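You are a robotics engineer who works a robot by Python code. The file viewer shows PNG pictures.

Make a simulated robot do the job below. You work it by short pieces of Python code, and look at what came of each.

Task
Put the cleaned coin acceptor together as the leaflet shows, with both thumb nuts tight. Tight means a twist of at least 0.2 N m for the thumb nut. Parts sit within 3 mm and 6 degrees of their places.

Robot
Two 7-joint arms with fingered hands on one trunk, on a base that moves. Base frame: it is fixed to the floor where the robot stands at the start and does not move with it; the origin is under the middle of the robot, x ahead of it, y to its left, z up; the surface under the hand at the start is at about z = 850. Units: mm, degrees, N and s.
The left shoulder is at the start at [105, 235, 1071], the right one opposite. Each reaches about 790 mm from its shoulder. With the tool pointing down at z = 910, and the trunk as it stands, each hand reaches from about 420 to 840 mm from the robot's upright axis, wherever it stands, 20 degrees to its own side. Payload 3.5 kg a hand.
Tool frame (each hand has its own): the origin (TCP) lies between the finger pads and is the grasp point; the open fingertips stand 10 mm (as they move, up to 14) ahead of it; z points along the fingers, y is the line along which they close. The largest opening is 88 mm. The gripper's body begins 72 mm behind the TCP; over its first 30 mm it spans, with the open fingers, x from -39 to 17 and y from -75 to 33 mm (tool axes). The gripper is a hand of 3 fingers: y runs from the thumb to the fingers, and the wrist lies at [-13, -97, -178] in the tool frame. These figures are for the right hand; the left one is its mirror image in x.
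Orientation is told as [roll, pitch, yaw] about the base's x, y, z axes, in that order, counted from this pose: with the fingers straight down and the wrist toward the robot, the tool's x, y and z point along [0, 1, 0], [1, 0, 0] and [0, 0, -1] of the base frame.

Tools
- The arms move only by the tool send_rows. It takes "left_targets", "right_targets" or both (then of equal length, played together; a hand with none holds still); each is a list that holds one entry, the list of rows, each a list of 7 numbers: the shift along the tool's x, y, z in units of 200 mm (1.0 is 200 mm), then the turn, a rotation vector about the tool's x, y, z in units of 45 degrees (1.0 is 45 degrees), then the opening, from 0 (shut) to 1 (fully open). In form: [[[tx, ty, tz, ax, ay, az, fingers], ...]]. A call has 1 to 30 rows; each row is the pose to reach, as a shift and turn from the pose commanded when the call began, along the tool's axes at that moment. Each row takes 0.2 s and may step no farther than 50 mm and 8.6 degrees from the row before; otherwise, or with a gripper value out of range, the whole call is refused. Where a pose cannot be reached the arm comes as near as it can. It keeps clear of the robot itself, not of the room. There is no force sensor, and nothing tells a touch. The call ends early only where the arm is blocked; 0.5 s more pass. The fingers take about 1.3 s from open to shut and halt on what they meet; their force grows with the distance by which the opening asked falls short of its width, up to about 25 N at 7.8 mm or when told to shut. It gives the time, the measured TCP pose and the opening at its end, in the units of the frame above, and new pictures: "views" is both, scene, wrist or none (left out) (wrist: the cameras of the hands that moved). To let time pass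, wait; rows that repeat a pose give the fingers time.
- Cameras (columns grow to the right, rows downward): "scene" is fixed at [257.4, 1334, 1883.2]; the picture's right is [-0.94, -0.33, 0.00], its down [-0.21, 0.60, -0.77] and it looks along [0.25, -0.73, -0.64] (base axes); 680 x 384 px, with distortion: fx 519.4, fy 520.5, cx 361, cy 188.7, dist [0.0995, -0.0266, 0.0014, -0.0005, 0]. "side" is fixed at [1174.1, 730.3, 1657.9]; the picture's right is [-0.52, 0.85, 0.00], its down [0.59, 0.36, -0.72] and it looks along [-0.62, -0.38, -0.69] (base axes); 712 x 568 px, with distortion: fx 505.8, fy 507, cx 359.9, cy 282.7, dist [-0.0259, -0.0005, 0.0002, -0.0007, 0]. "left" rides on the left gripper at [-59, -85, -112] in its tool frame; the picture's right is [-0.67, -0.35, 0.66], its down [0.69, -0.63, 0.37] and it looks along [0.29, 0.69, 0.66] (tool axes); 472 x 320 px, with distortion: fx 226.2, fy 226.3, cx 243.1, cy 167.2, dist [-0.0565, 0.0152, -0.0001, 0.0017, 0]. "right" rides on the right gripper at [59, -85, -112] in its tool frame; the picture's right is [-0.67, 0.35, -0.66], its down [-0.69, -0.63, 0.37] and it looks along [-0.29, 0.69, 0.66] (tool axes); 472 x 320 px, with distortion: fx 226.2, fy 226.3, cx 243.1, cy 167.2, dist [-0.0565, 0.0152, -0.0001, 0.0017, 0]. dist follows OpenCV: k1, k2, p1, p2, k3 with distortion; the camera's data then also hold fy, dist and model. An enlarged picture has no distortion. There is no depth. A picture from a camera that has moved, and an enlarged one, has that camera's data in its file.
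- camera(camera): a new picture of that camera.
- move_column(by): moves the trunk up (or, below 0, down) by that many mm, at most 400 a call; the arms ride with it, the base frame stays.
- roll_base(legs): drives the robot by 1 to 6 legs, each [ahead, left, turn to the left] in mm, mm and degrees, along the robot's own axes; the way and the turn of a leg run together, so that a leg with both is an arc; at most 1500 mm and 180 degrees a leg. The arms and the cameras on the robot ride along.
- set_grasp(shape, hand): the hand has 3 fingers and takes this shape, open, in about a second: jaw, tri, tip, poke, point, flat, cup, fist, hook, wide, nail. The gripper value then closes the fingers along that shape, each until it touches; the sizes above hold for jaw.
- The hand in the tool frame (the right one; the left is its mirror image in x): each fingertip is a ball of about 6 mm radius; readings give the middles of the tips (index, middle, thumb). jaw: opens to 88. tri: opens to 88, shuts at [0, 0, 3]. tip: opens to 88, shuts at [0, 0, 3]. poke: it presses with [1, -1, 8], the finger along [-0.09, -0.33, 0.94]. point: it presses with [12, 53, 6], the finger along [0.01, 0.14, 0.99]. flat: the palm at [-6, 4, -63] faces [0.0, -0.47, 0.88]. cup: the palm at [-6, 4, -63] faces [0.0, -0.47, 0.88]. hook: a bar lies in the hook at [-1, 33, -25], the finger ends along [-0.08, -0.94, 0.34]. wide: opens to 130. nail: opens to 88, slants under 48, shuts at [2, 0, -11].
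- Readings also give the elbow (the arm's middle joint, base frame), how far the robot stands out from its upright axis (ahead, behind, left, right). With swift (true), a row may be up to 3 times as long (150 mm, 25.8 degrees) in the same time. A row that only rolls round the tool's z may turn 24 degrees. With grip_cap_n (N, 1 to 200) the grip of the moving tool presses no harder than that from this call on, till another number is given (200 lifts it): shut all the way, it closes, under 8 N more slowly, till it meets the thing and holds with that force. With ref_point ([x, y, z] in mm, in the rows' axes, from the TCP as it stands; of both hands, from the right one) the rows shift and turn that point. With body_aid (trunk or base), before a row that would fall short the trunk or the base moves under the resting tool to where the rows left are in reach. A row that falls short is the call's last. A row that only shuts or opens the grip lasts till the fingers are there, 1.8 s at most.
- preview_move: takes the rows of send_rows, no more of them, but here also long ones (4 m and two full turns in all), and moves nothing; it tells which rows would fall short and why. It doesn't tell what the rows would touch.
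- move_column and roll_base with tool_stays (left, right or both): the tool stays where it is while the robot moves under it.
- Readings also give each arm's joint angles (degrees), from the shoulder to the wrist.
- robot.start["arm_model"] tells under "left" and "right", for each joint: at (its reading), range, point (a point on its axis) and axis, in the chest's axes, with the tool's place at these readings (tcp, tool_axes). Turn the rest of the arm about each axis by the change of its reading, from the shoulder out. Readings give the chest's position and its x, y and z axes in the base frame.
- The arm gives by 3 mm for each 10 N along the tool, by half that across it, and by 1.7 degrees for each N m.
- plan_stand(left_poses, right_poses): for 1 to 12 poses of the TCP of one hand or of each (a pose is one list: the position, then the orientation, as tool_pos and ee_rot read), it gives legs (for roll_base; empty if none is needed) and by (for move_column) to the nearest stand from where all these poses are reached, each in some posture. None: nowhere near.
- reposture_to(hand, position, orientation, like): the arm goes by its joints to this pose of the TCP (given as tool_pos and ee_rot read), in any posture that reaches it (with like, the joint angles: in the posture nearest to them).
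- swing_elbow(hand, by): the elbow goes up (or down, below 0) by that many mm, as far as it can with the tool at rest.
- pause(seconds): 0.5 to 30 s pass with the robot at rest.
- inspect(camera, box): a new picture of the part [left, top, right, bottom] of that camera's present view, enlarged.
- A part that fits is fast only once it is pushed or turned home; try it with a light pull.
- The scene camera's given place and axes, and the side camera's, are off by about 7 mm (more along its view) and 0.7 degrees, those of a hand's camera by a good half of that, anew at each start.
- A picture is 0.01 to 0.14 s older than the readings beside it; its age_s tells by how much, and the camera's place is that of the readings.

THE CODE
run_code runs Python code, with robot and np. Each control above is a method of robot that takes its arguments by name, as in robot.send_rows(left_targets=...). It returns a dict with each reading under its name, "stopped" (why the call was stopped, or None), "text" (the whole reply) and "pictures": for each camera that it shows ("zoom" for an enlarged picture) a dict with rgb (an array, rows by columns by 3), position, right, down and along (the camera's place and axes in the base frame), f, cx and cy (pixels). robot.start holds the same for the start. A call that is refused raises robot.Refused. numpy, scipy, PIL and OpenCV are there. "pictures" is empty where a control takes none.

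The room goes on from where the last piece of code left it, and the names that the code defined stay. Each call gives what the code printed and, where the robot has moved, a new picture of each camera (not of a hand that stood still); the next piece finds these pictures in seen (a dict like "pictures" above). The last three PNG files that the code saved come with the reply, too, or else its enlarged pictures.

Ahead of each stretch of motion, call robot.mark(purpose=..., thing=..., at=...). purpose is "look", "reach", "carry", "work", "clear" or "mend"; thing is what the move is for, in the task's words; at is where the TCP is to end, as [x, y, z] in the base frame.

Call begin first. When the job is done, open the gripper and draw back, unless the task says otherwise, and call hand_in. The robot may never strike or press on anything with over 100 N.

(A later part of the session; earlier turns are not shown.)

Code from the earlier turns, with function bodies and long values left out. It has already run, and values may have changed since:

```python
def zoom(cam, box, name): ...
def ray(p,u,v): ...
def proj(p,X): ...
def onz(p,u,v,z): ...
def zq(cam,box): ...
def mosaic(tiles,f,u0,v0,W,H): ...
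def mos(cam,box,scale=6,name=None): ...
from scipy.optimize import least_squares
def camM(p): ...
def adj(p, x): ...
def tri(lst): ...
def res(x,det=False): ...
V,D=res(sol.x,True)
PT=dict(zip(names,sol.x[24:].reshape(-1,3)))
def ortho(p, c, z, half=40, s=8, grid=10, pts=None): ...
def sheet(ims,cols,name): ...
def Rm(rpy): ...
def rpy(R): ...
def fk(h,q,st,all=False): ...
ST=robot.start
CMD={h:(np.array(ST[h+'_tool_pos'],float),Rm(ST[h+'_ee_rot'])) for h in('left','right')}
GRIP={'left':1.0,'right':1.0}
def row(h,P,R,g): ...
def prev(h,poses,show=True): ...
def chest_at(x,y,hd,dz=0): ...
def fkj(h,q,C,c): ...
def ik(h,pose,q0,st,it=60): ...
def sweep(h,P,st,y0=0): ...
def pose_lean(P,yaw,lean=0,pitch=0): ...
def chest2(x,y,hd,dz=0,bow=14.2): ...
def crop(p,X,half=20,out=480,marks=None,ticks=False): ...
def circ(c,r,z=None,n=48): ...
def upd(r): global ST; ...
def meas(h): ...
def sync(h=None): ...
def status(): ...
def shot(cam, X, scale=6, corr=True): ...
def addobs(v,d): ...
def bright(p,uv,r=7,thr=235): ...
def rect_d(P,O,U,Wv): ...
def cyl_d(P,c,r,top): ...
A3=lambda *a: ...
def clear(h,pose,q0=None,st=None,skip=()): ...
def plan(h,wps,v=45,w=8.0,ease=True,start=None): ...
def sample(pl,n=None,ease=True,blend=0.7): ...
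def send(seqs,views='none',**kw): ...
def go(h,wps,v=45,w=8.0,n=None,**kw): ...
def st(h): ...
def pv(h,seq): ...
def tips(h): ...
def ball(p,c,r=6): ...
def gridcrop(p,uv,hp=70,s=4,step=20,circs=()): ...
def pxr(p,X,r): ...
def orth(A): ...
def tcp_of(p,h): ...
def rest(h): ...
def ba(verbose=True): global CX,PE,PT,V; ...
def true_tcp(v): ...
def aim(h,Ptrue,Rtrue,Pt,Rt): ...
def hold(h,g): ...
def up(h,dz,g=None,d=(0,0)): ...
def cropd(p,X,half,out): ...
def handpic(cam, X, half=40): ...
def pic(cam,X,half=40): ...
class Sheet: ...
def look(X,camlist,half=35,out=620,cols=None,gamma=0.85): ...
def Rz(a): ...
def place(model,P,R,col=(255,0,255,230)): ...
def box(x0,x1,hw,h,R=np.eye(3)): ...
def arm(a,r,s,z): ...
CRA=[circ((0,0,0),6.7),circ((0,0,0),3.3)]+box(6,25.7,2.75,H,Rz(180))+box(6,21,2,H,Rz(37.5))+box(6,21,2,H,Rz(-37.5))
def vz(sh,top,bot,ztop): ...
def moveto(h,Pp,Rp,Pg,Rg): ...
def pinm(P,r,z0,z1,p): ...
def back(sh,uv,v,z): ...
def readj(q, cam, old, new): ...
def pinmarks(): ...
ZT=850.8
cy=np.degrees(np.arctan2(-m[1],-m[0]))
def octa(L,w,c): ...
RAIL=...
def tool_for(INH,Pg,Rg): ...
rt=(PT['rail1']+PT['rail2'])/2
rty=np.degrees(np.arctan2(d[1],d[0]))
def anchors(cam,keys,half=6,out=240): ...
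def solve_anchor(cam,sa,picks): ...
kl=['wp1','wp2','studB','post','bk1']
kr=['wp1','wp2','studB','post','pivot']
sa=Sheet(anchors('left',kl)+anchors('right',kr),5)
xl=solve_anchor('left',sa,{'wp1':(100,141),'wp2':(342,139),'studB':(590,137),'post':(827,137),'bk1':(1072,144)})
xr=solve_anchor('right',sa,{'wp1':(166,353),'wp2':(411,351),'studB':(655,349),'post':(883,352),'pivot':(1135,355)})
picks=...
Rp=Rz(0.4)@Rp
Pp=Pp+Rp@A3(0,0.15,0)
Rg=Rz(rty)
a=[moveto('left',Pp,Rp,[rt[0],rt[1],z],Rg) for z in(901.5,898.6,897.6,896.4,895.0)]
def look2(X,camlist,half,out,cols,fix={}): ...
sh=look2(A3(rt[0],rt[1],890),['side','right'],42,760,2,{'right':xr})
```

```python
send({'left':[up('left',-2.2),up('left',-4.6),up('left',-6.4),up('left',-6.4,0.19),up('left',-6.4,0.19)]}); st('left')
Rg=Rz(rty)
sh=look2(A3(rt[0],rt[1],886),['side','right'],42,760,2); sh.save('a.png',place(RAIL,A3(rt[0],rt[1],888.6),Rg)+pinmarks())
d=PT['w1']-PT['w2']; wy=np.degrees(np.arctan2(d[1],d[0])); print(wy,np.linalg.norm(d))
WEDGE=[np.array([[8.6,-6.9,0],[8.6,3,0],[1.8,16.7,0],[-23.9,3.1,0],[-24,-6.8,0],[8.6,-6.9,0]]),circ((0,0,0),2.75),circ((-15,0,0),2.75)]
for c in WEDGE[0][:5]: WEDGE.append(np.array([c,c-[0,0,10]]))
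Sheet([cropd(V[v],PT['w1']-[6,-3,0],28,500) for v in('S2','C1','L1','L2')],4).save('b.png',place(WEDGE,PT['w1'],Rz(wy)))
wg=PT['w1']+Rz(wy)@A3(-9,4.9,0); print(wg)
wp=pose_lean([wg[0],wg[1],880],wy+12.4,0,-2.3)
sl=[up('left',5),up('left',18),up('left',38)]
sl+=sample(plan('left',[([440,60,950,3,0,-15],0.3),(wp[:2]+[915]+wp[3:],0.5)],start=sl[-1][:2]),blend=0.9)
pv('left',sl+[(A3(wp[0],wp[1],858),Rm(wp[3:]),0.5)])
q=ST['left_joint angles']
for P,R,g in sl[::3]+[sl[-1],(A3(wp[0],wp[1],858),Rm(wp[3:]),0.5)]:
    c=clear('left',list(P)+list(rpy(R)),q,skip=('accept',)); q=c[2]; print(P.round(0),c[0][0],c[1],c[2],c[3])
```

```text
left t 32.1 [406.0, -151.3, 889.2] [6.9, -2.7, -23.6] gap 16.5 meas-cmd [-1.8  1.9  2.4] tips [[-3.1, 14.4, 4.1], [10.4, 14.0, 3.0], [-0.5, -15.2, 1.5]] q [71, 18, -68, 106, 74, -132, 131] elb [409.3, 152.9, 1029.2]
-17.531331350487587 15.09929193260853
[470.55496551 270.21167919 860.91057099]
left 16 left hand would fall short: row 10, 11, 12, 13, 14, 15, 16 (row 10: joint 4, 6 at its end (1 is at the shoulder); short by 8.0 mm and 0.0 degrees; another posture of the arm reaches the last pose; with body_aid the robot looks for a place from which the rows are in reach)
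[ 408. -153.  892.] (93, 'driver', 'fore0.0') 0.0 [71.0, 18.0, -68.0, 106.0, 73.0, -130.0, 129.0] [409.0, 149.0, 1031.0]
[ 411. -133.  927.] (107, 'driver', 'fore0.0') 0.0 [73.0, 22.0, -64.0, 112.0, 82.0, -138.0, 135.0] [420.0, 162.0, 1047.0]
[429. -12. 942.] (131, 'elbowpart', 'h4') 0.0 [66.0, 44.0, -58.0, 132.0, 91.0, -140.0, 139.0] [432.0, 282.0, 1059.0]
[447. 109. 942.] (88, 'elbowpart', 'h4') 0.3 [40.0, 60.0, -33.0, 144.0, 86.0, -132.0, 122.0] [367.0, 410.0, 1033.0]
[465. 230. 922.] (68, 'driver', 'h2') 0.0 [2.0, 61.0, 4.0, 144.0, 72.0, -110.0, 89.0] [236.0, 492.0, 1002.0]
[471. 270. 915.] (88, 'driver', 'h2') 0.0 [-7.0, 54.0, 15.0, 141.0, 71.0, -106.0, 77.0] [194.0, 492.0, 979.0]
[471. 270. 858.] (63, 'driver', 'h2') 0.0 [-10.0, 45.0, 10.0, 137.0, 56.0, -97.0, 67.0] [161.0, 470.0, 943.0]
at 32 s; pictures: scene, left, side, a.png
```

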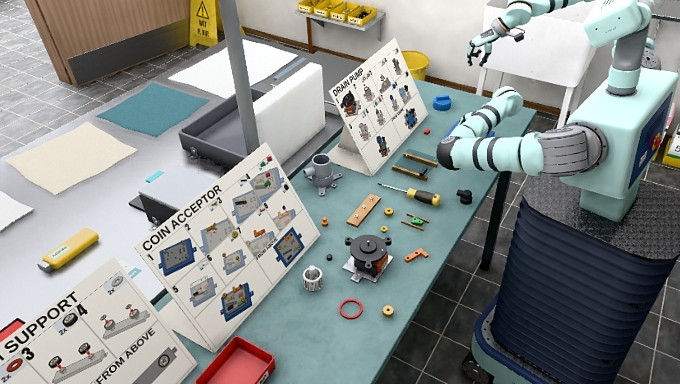

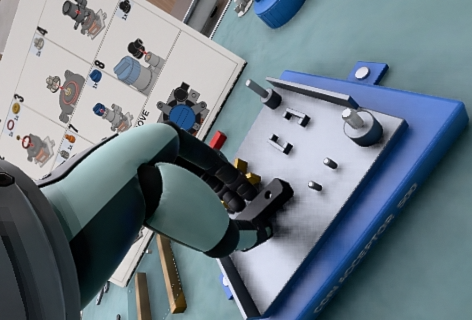

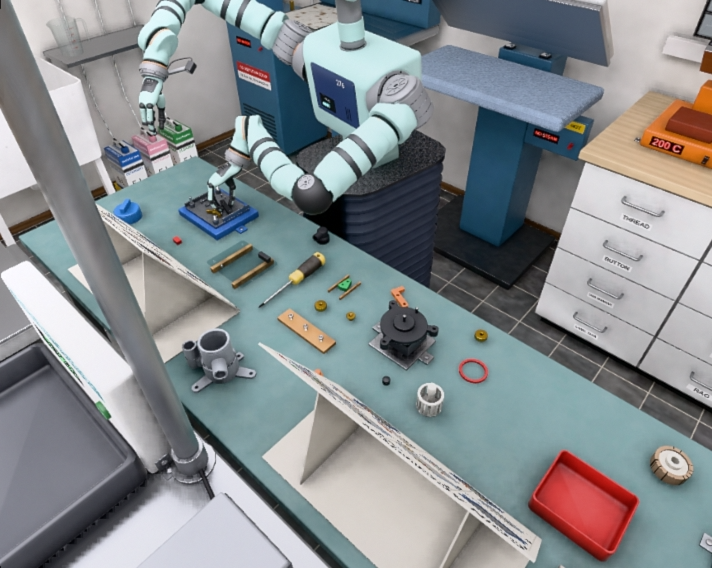

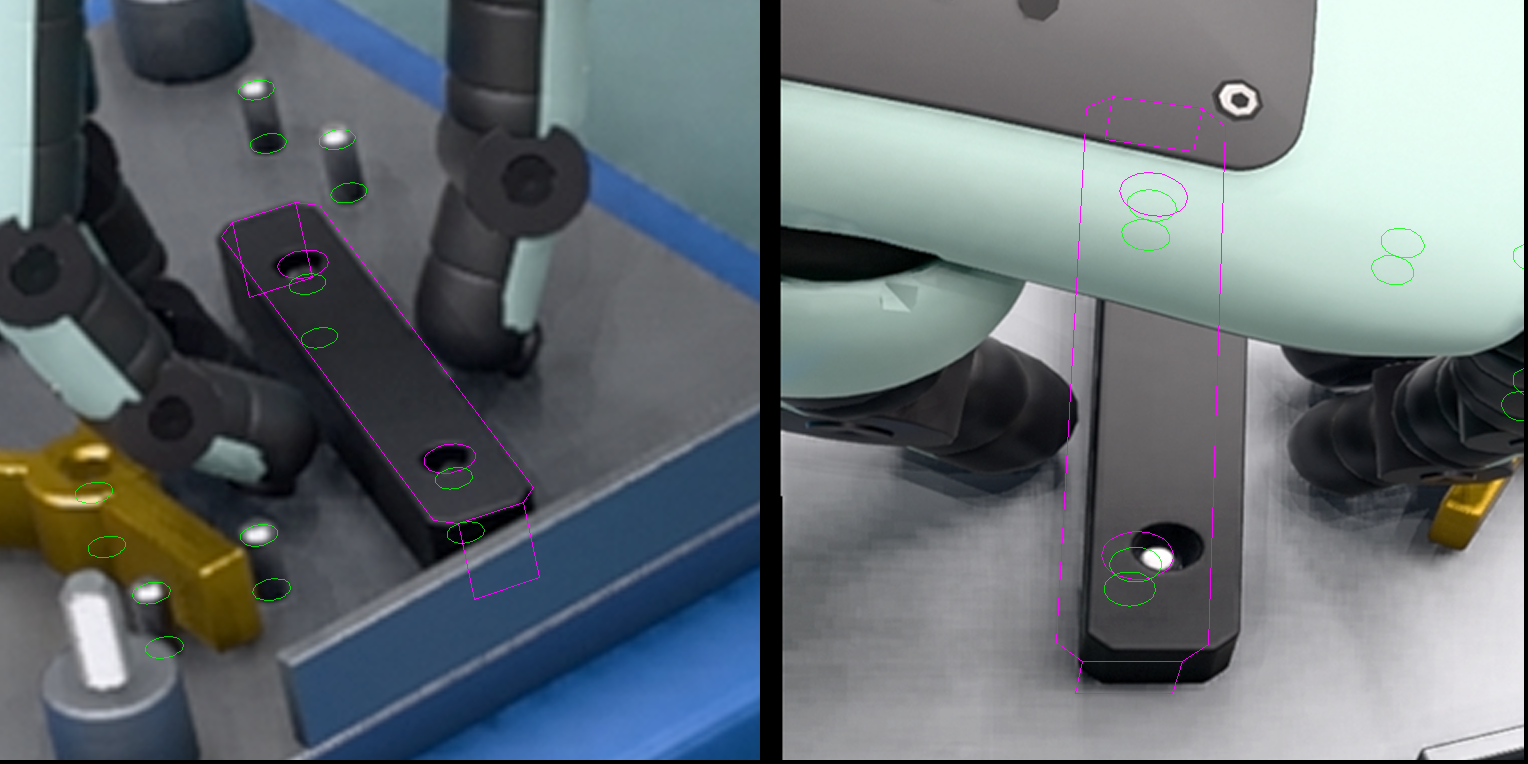

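```python
def chk(h,seq,every=3,skip=('accept',)):
    q=ST[h+'_joint angles']; worst=(999,)
    for P,R,g in seq:
        c=clear(h,list(P)+list(rpy(R)),q,skip=skip); q=c[2]
        if c[0][0][0]<worst[0]: worst=c[0][0]+(P.round(0).tolist(),)
    print('worst',worst,'end q',q,'elb',c[3])
for xb,zb in((500,935),(530,935)):
    sl=[up('left',5),up('left',18),up('left',38)]
    sl+=sample(plan('left',[([xb,40,zb,3,0,-15],0.3),([xb,200,zb-10,0,0,-8],0.45),(wp[:2]+[895]+wp[3:],0.5)],start=sl[-1][:2]),blend=1.0)
    pv('left',sl+[(A3(wp[0],wp[1],858),Rm(wp[3:]),0.5)]); chk('left',sl)
Sheet([cropd(V[v],PT['w1']-[6,-3,0],28,470) for v in('S2','C1','L1','L2')],4).save('b.png',place(WEDGE,PT['w1'],Rz(wy)))
```

```text
left 16 every row is in reach
worst (63, 'driver', 'h4', [486.0, 233.0, 911.0]) end q [-5.0, 108.0, -16.0, 140.0, 46.0, -60.0, 111.0] elb [265.0, 509.0, 1226.0]
left 17 every row is in reach
worst (64, 'driver', 'h4', [518.0, 207.0, 919.0]) end q [-9.0, 107.0, -12.0, 140.0, 47.0, -60.0, 110.0] elb [263.0, 511.0, 1222.0]
at 32 s; pictures: scene, side, b.png
```

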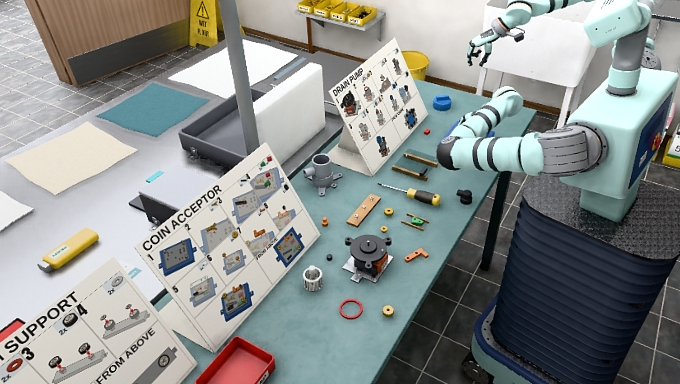

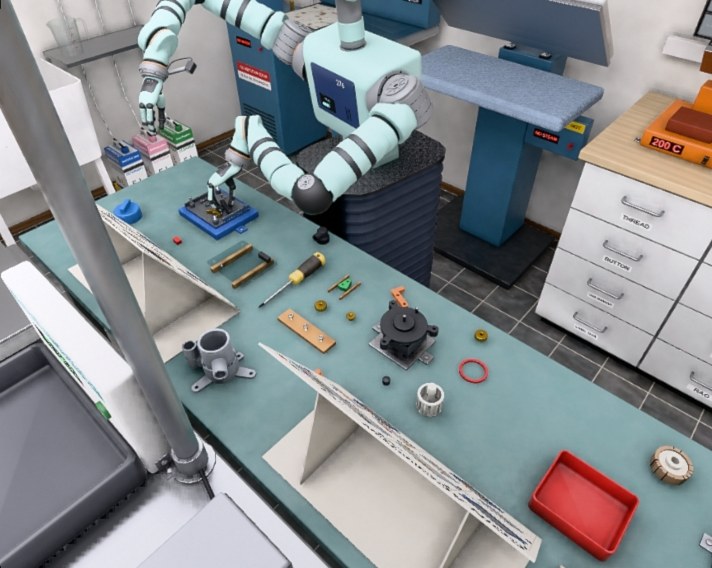

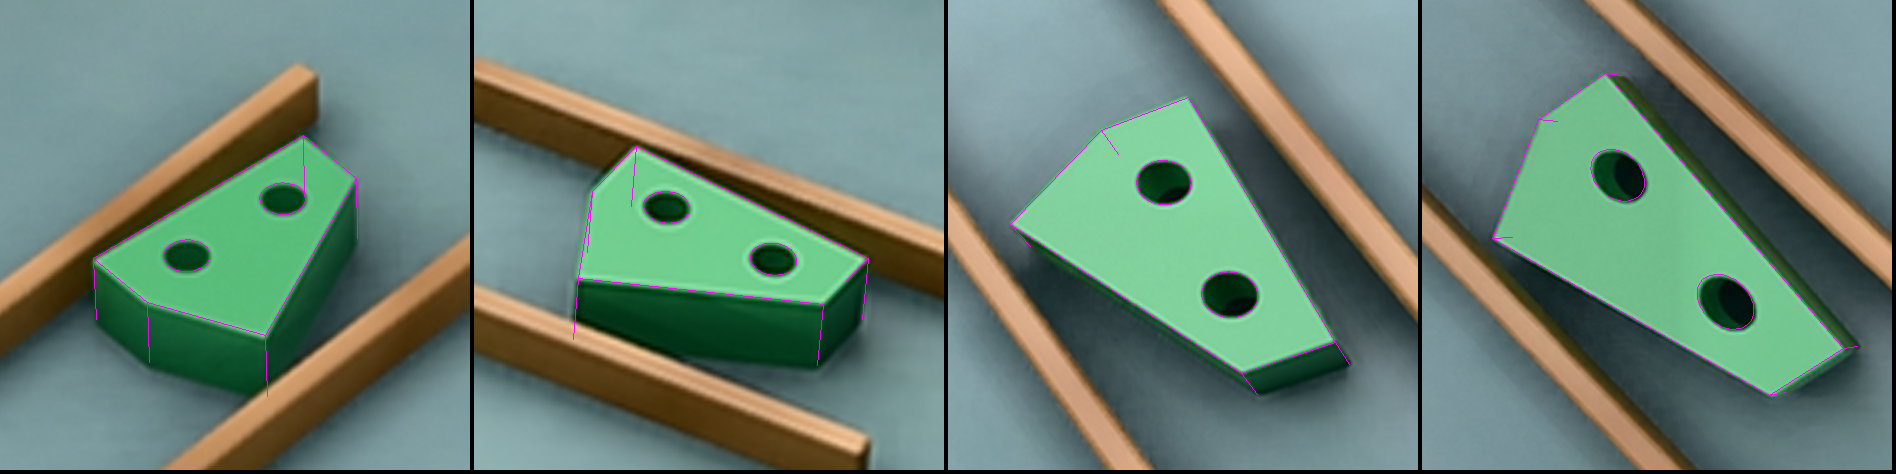

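```python
sl=[up('left',5),up('left',18),up('left',38)]
sl+=sample(plan('left',[([510,40,935,3,0,-15],0.3),([510,200,925,0,0,-8],0.45),(wp[:2]+[890]+wp[3:],0.55)],start=sl[-1][:2]),blend=1.0)
robot.mark(purpose='reach',thing='wedge',at=[wp[0],wp[1],860])
send({'left':sl}); upd(robot.set_grasp(shape='tip',hand='left')); GRIP['left']=1.0; st('left')
ka=['w1','w2','nut1','brass','sdhole']
sa=Sheet(anchors('left',ka,7,300),5); sa.save('a.png',[(PT[k],(255,0,255,255)) for k in ka])
Sheet([cropd(pic(c,A3(420,-150,886),50),A3(420,-150,886),55,700) for c in('side','right')],2).save('b.png',place(CRA,A3(*PT['pivot'][:2],888.6),Rz(cy))+place(RAIL,A3(rt[0],rt[1],888.6),Rz(rty)))
```

```text
left t 37.0 [468.9, 271.7, 891.4] [0.0, -2.2, -5.2] gap 81.1 meas-cmd [-1.7  1.5  1.4] tips [[-1.0, 47.8, 2.4], [7.7, -3.4, -35.6], [0.0, -49.9, 0.6]] q [-2, 109, -20, 142, 45, -60, 114] elb [267.6, 512.7, 1231.1]
at 37 s; pictures: scene, left, side, a.png, b.png
```

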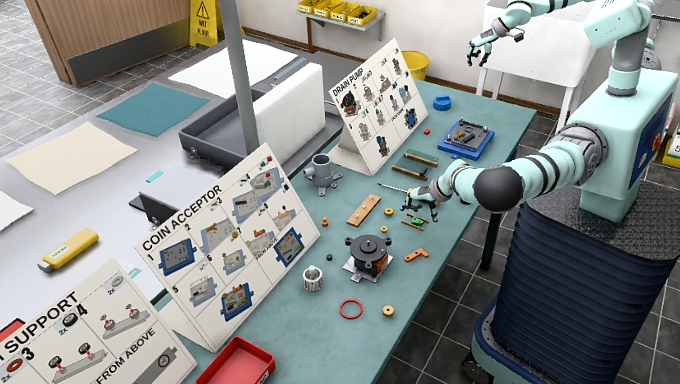

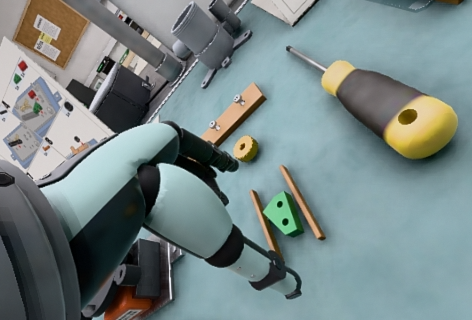

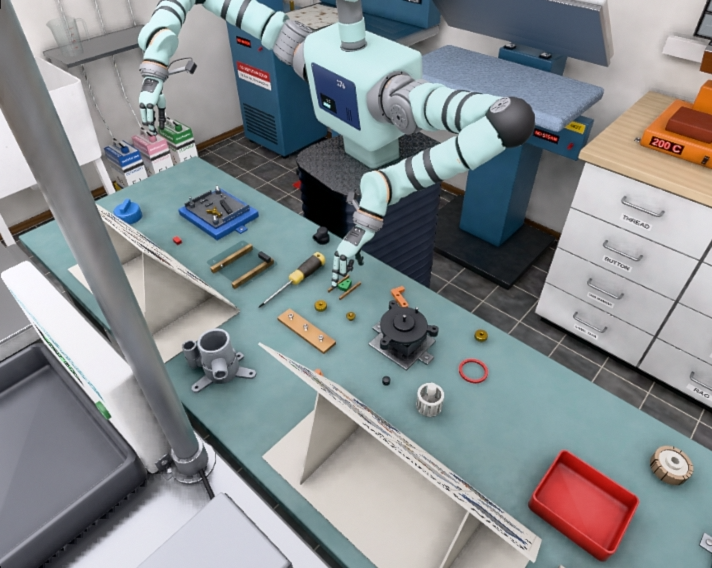

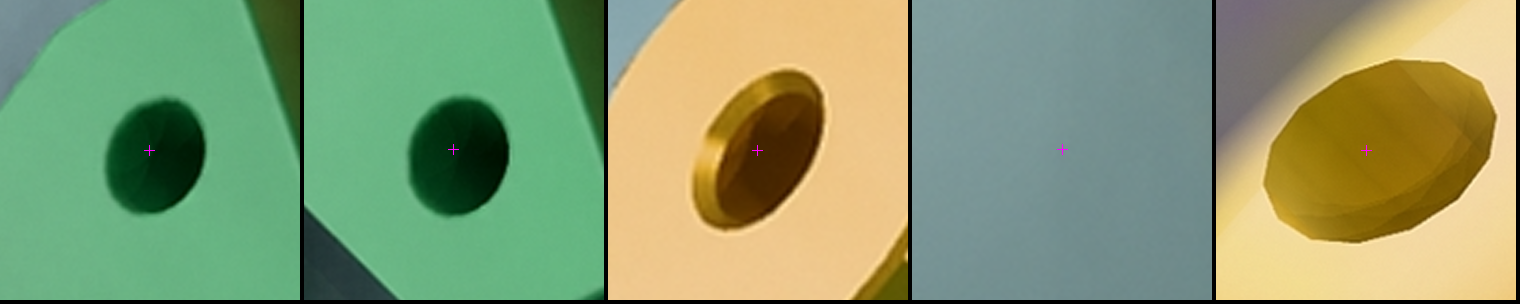

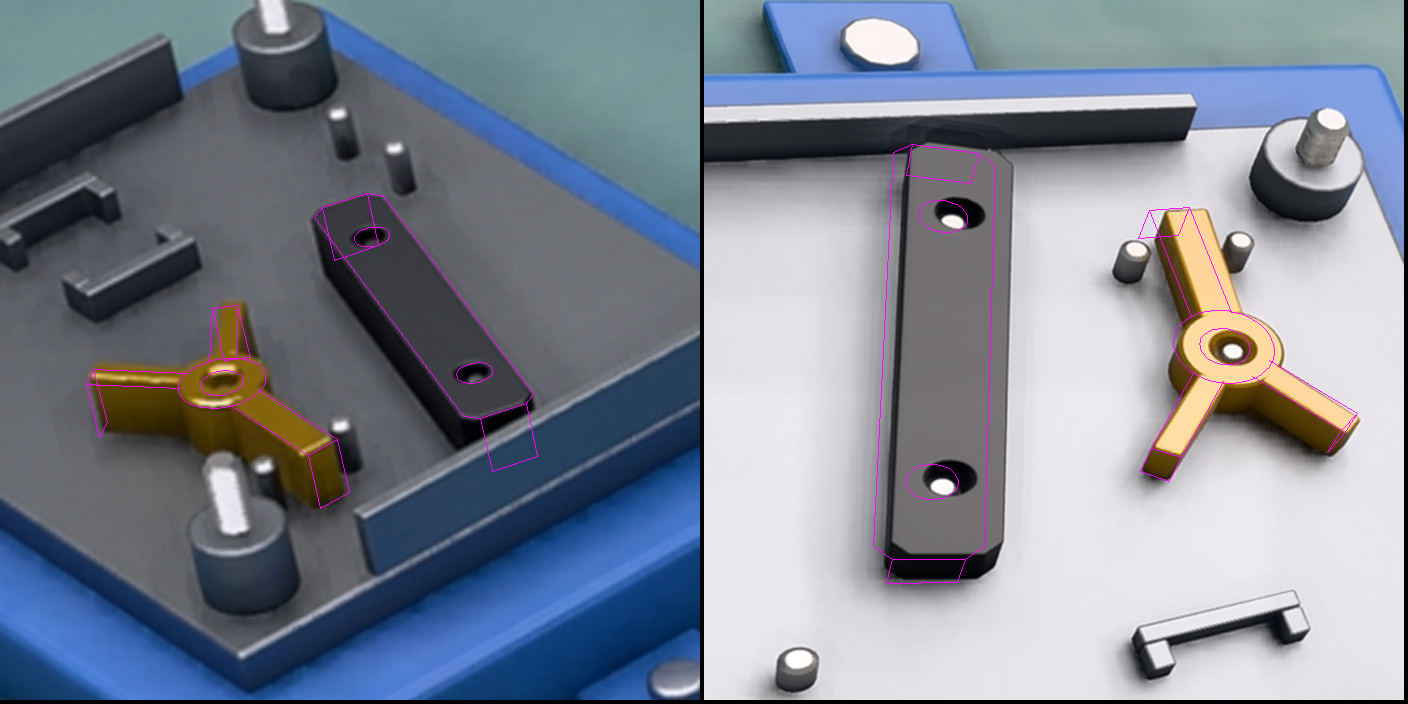

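```python
xl=solve_anchor('left',sa,{'w1':(156,155),'w2':(459,156),'nut1':(758,150)})
def truepose(h,x):
    p=robot.camera(camera=h)['pictures'][h]; return tcp_of(adj(p,x),h)
Pt,Rt=truepose('left',xl); print(Pt.round(1),rpy(Rt).round(1),CMD['left'][0].round(1))
Rw=Rm(wp[3:]); Pw=A3(wg[0],wg[1],ZT+5.7)-Rw@A3(-0.3,-0.5,2.9)
al=aim('left',Pt,Rt,Pw,Rw); print(np.round(al,1))
mid=list(al); mid[2]+=14
sl=[(A3(al[0],al[1],al[2]+z),Rm(al[3:]),g) for z,g in((26,0.75),(20,0.55),(14,0.47),(8,0.47),(3,0.47),(0,0.47))]
send({'left':sl}); st('left')
sh=look(wg-[0,0,3],['side','scene','left'],35); sh.save('a.png',place(WEDGE,PT['w1'],Rz(wy)))
```

```text
left anchor [-0.2  -0.19  0.75] [-0.02  0.04  0.04] res [-0.06, -0.02, 0.02, -0.01, 0.03, 0.02]
[469.1 271.8 891.2] [-0.1 -2.2 -5.2] [470.6 270.2 890. ]
[ 4.724e+02  2.689e+02  8.583e+02  1.000e-01 -2.400e+00 -5.000e+00]
left t 38.8 [470.8, 268.3, 860.4] [0.1, -2.1, -5.4] gap 34.0 meas-cmd [-1.6 -0.6  2.1] tips [[-0.9, 18.2, 3.2], [6.8, -3.3, -40.6], [-0.2, -24.1, 1.9]] q [0, 97, -23, 139, 44, -66, 108] elb [263.1, 525.5, 1171.9]
at 39 s; pictures: scene, left, side, a.png
```

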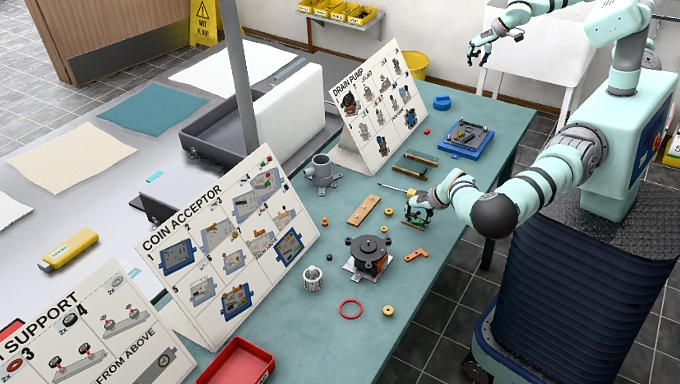

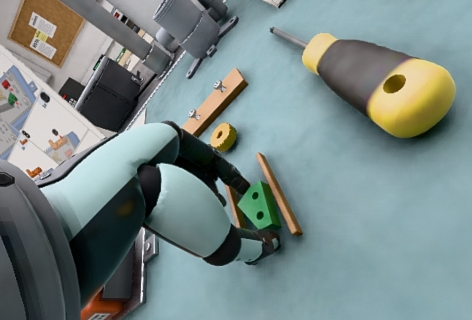

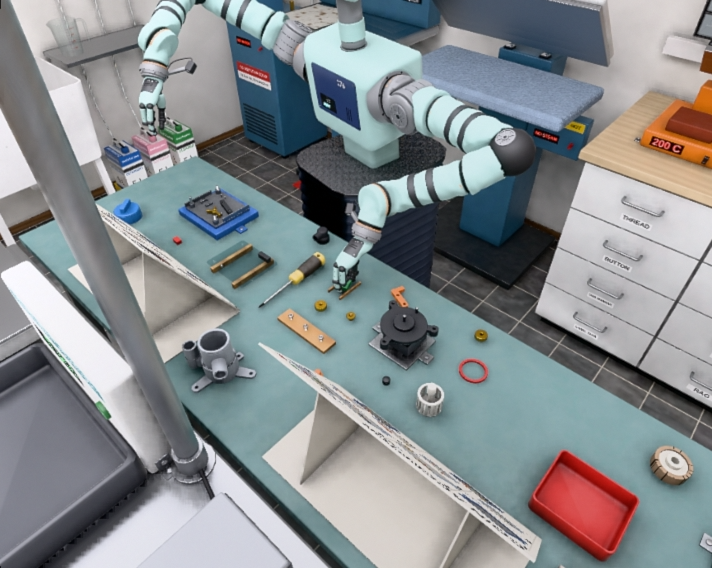

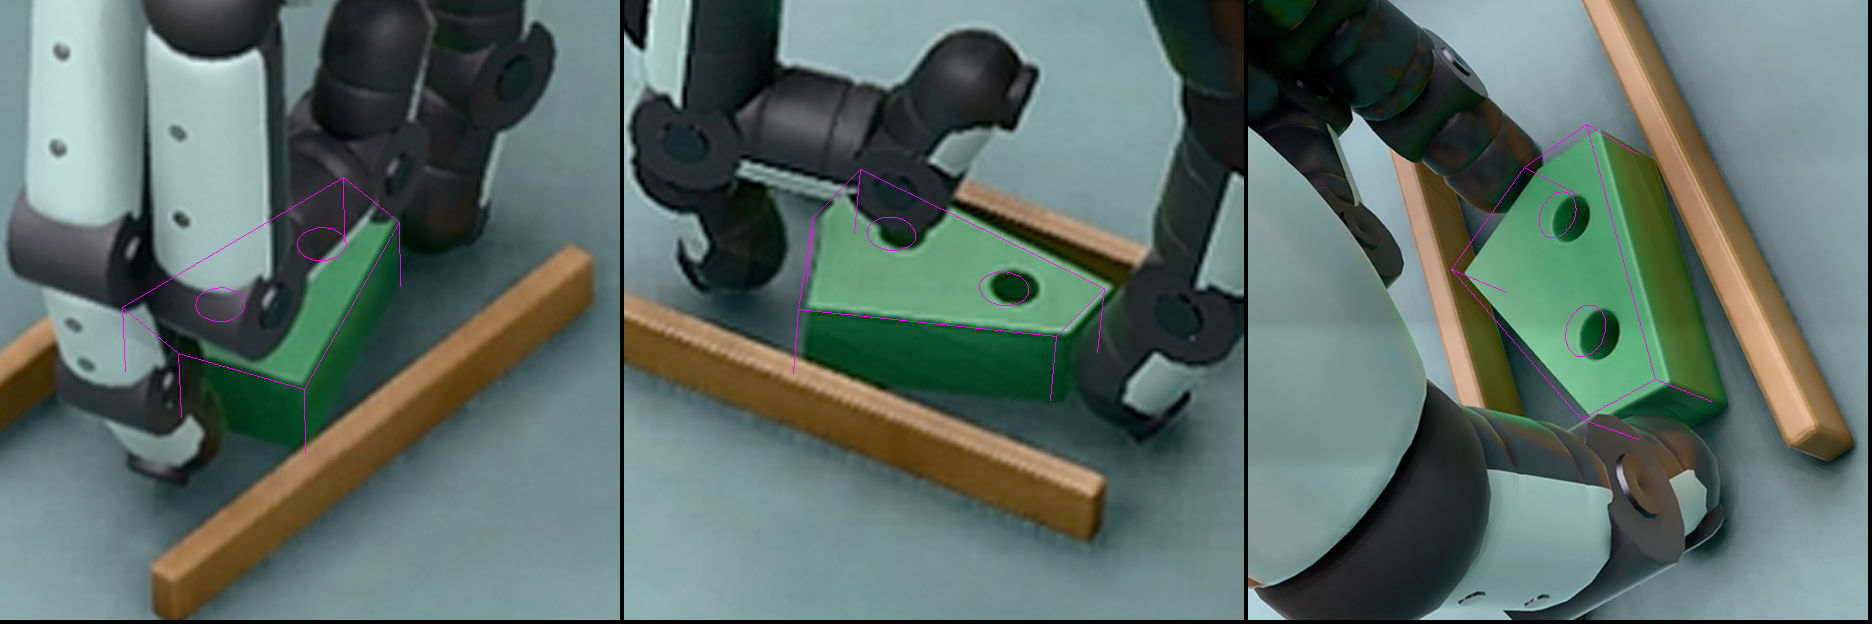

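```python
send({'left':[hold('left',0)]},grip_cap_n=10); st('left')
robot.mark(purpose='carry',thing='wedge',at=[471,269,895])
send({'left':[up('left',z) for z in(2,6,13,22,30,34)]}); st('left')
Pt,Rt=rest('left')
sh=look(Pt-[0,0,3],['side','scene','left'],35); sh.save('a.png')
```

```text
left t 40.6 [470.6, 268.3, 860.3] [0.0, -2.1, -5.3] gap 26.8 meas-cmd [-1.8 -0.6  2. ] tips [[-0.9, 18.2, 3.2], [6.8, -2.1, -44.5], [0.5, -21.2, 2.3]] q [-1, 97, -23, 139, 43, -66, 108] elb [266.5, 525.0, 1169.8]
left t 42.3 [470.3, 270.6, 893.9] [0.0, -2.2, -5.1] gap 26.1 meas-cmd [-2.1  1.7  1.6] tips [[1.0, 18.7, 3.3], [7.5, -1.8, -48.3], [0.5, -21.2, 2.3]] q [-2, 109, -19, 141, 46, -60, 113] elb [268.5, 509.5, 1230.0]
at 42 s; pictures: scene, left, side, a.png
```

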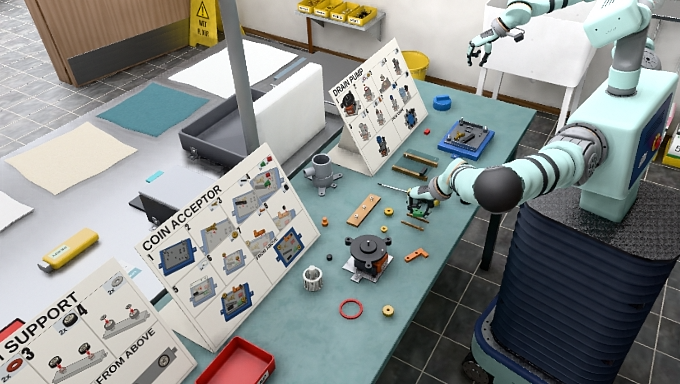

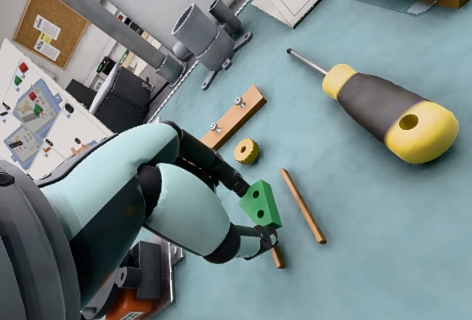

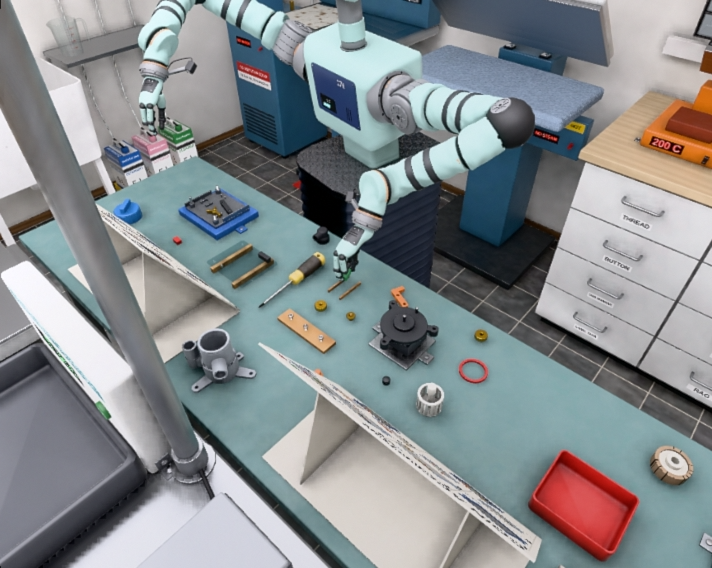

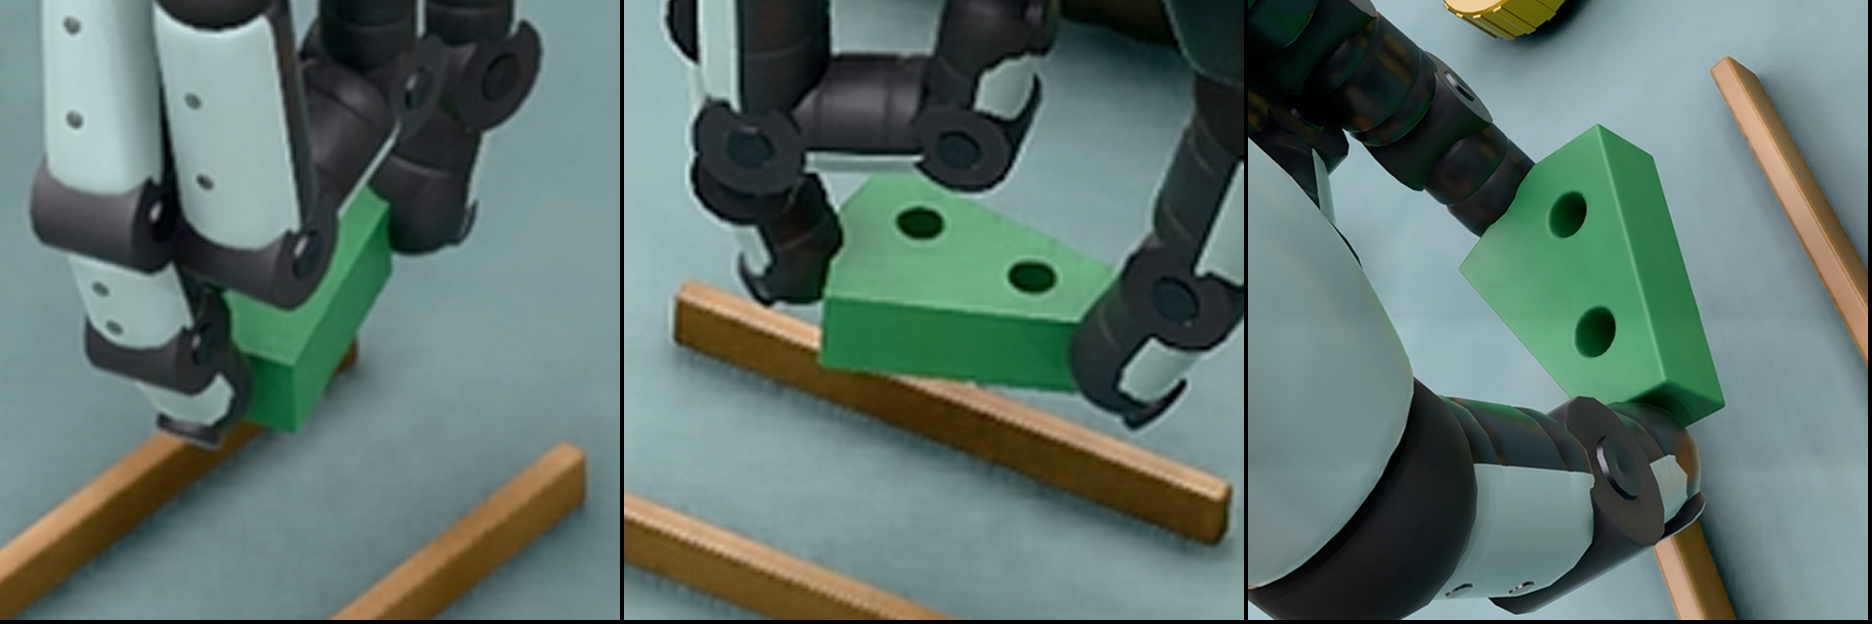

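```python
picks=[((1.8,16.7,0),(292,366)),((1.8,16.7,-10),(295,433)),((-23.9,3.1,-10),(391,268)),((0,0,0),(921,222)),((-15,0,0),(1032,277)),((1.8,16.7,0),(825,295)),((1.8,16.7,-10),(820,365)),
((0,0,0),(1568,214)),((-15,0,0),(1596,332)),((8.6,-6.9,0),(1597,124)),((8.6,-6.9,-10),(1652,157)),((1.8,16.7,0),(1459,269)),((-24,-6.8,0),(1665,382)),((-24,-6.8,-10),(1725,406))]
Pp,Rp=sh.fit(picks,PT['w1']+[0,0,34],Rz(wy)); sh.save('a.png',place(WEDGE,Pp,Rp))
d=PT['wp2']-PT['wp1']; wty=np.degrees(np.arctan2(d[1],d[0])); wt=(PT['wp1']+PT['wp2'])/2+Rz(wty)@A3(7.5,0,0); print(wty,wt)
a2=moveto('left',Pp,Rp,[wt[0],wt[1],903],Rz(wty)); print(np.round(a2,1))
a1=list(a2); a1[2]+=26; a1[1]+=6
sl=sample(plan('left',[([505,190,925,0,-2,-20],0),([470,0,935,0,0,-55],0),(a1,0),(a2,0)],v=42),blend=0.9)
pv('left',sl); chk('left',sl)
```

```text
fit [476.47 262.8  894.5 ] rpy [ -2.1  -0.2 -18.7] res mm [0.9, 0.6, 1.0, 0.5, 0.5, 0.6, 0.6, 0.1, 0.1, 0.3, 0.8, 0.5, 0.3, 0.1]
-100.74594963019841 [ 371.18580119 -196.84153739  886.58383756]
[ 376.7 -192.   900.9    2.2   -2.7  -87.1]
left 14 every row is in reach
worst (60, 'driver', 'h4', [494.0, 215.0, 914.0]) end q [64.0, 23.0, -55.0, 103.0, 73.0, -81.0, 37.0] elb [408.0, 191.0, 1007.0]
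at 42 s; pictures: scene, side, a.png
```

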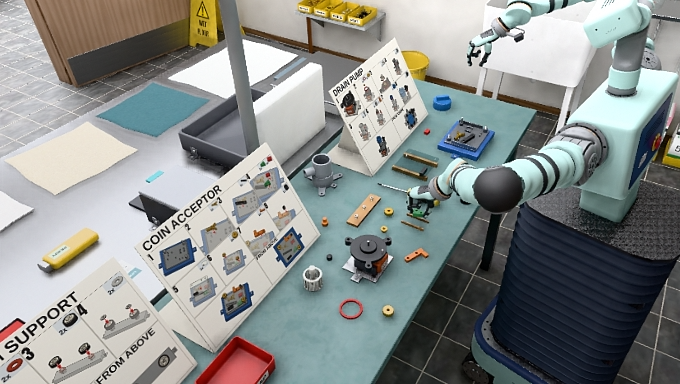

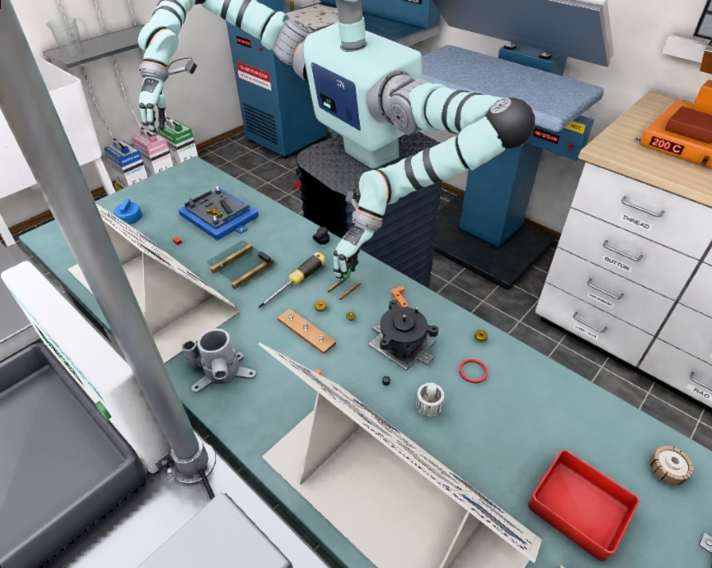

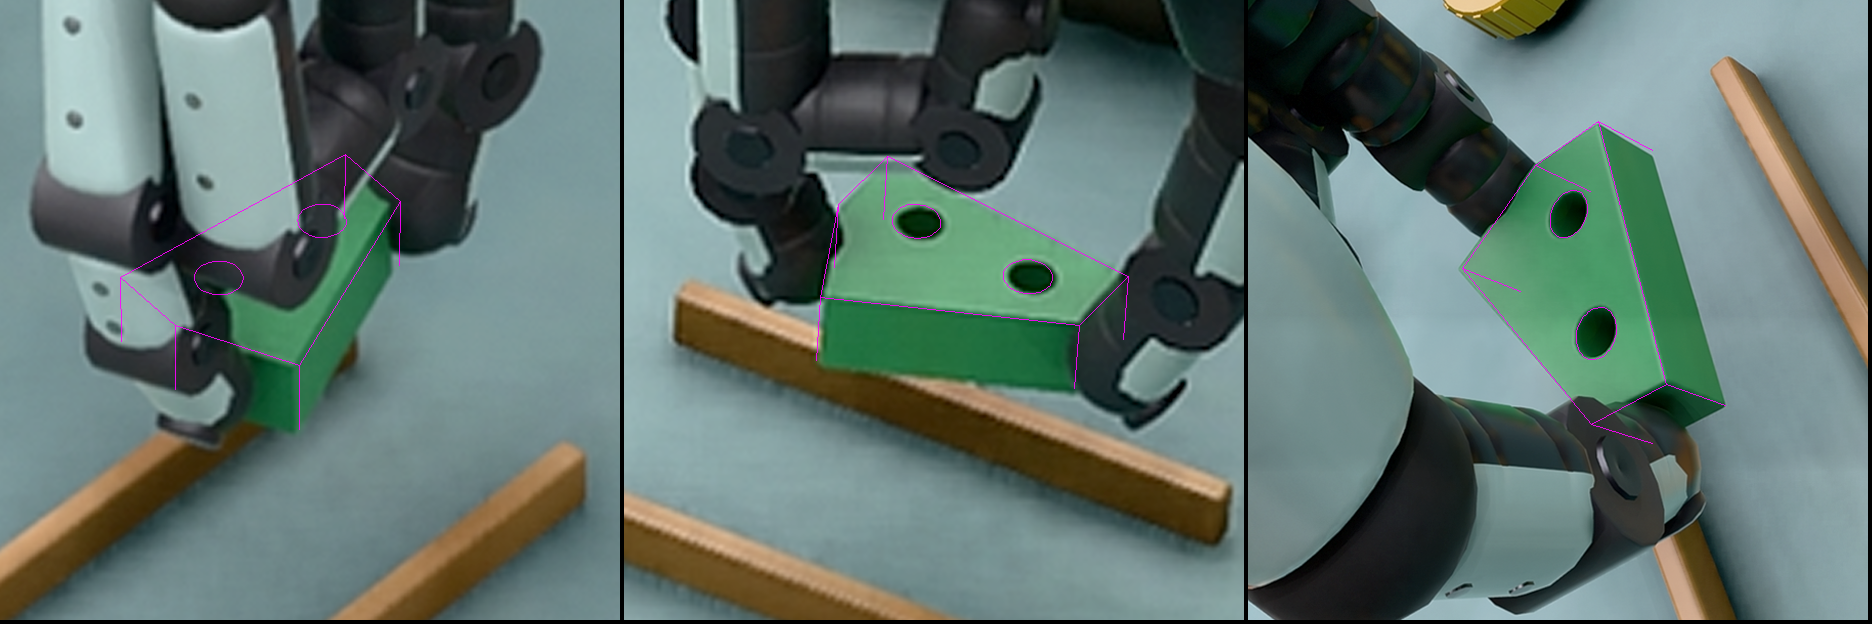

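```python
BIAS={'left':A3(-1.7,1.5,1.3),'right':A3(0,0,0)}
def moveto(h,Pp,Rp,Pg,Rg):
    Pc,Rc=CMD[h]; dR=Rg@Rp.T; b=BIAS[h]
    return list(np.asarray(Pg)+dR@(Pc+b-Pp)-b)+list(rpy(dR@Rc))
a2=moveto('left',Pp,Rp,[wt[0],wt[1],902],Rz(wty)); print(np.round(a2,1))
a1=list(a2); a1[2]+=28; a1[1]+=4
sl=sample(plan('left',[([505,190,925,0,-2,-20],0),([470,0,935,0,0,-55],0),(a1,0),(a2,0)],v=42),blend=0.7)
robot.mark(purpose='carry',thing='wedge',at=a2[:3])
send({'left':sl}); st('left')
X=A3(wt[0]+3,wt[1]+6,893)
sh=look(X,['side','scene','left','right'],36,700,2); sh.save('a.png',pinmarks())
kl=['wp1','wp2','studB','post','bk1']; kr=['rail2','studA','studB','post','pivot']
sa=Sheet(anchors('left',kl)+anchors('right',kr),5); sa.save('b.png',[(PT[k],(0,255,0,255)) for k in set(kl+kr)])
```

```text
[ 379.6 -191.6  900.     2.2   -2.7  -87.1]
left t 45.8 [377.4, -188.7, 900.9] [2.3, -2.5, -87.1] gap 25.5 meas-cmd [-2.2  2.9  0.9] tips [[1.0, 18.7, 3.3], [7.5, -1.8, -48.3], [0.7, -20.5, 3.2]] q [64, 24, -56, 105, 73, -81, 39] elb [412.3, 194.5, 1010.6]
at 46 s; pictures: scene, left, side, a.png, b.png
```

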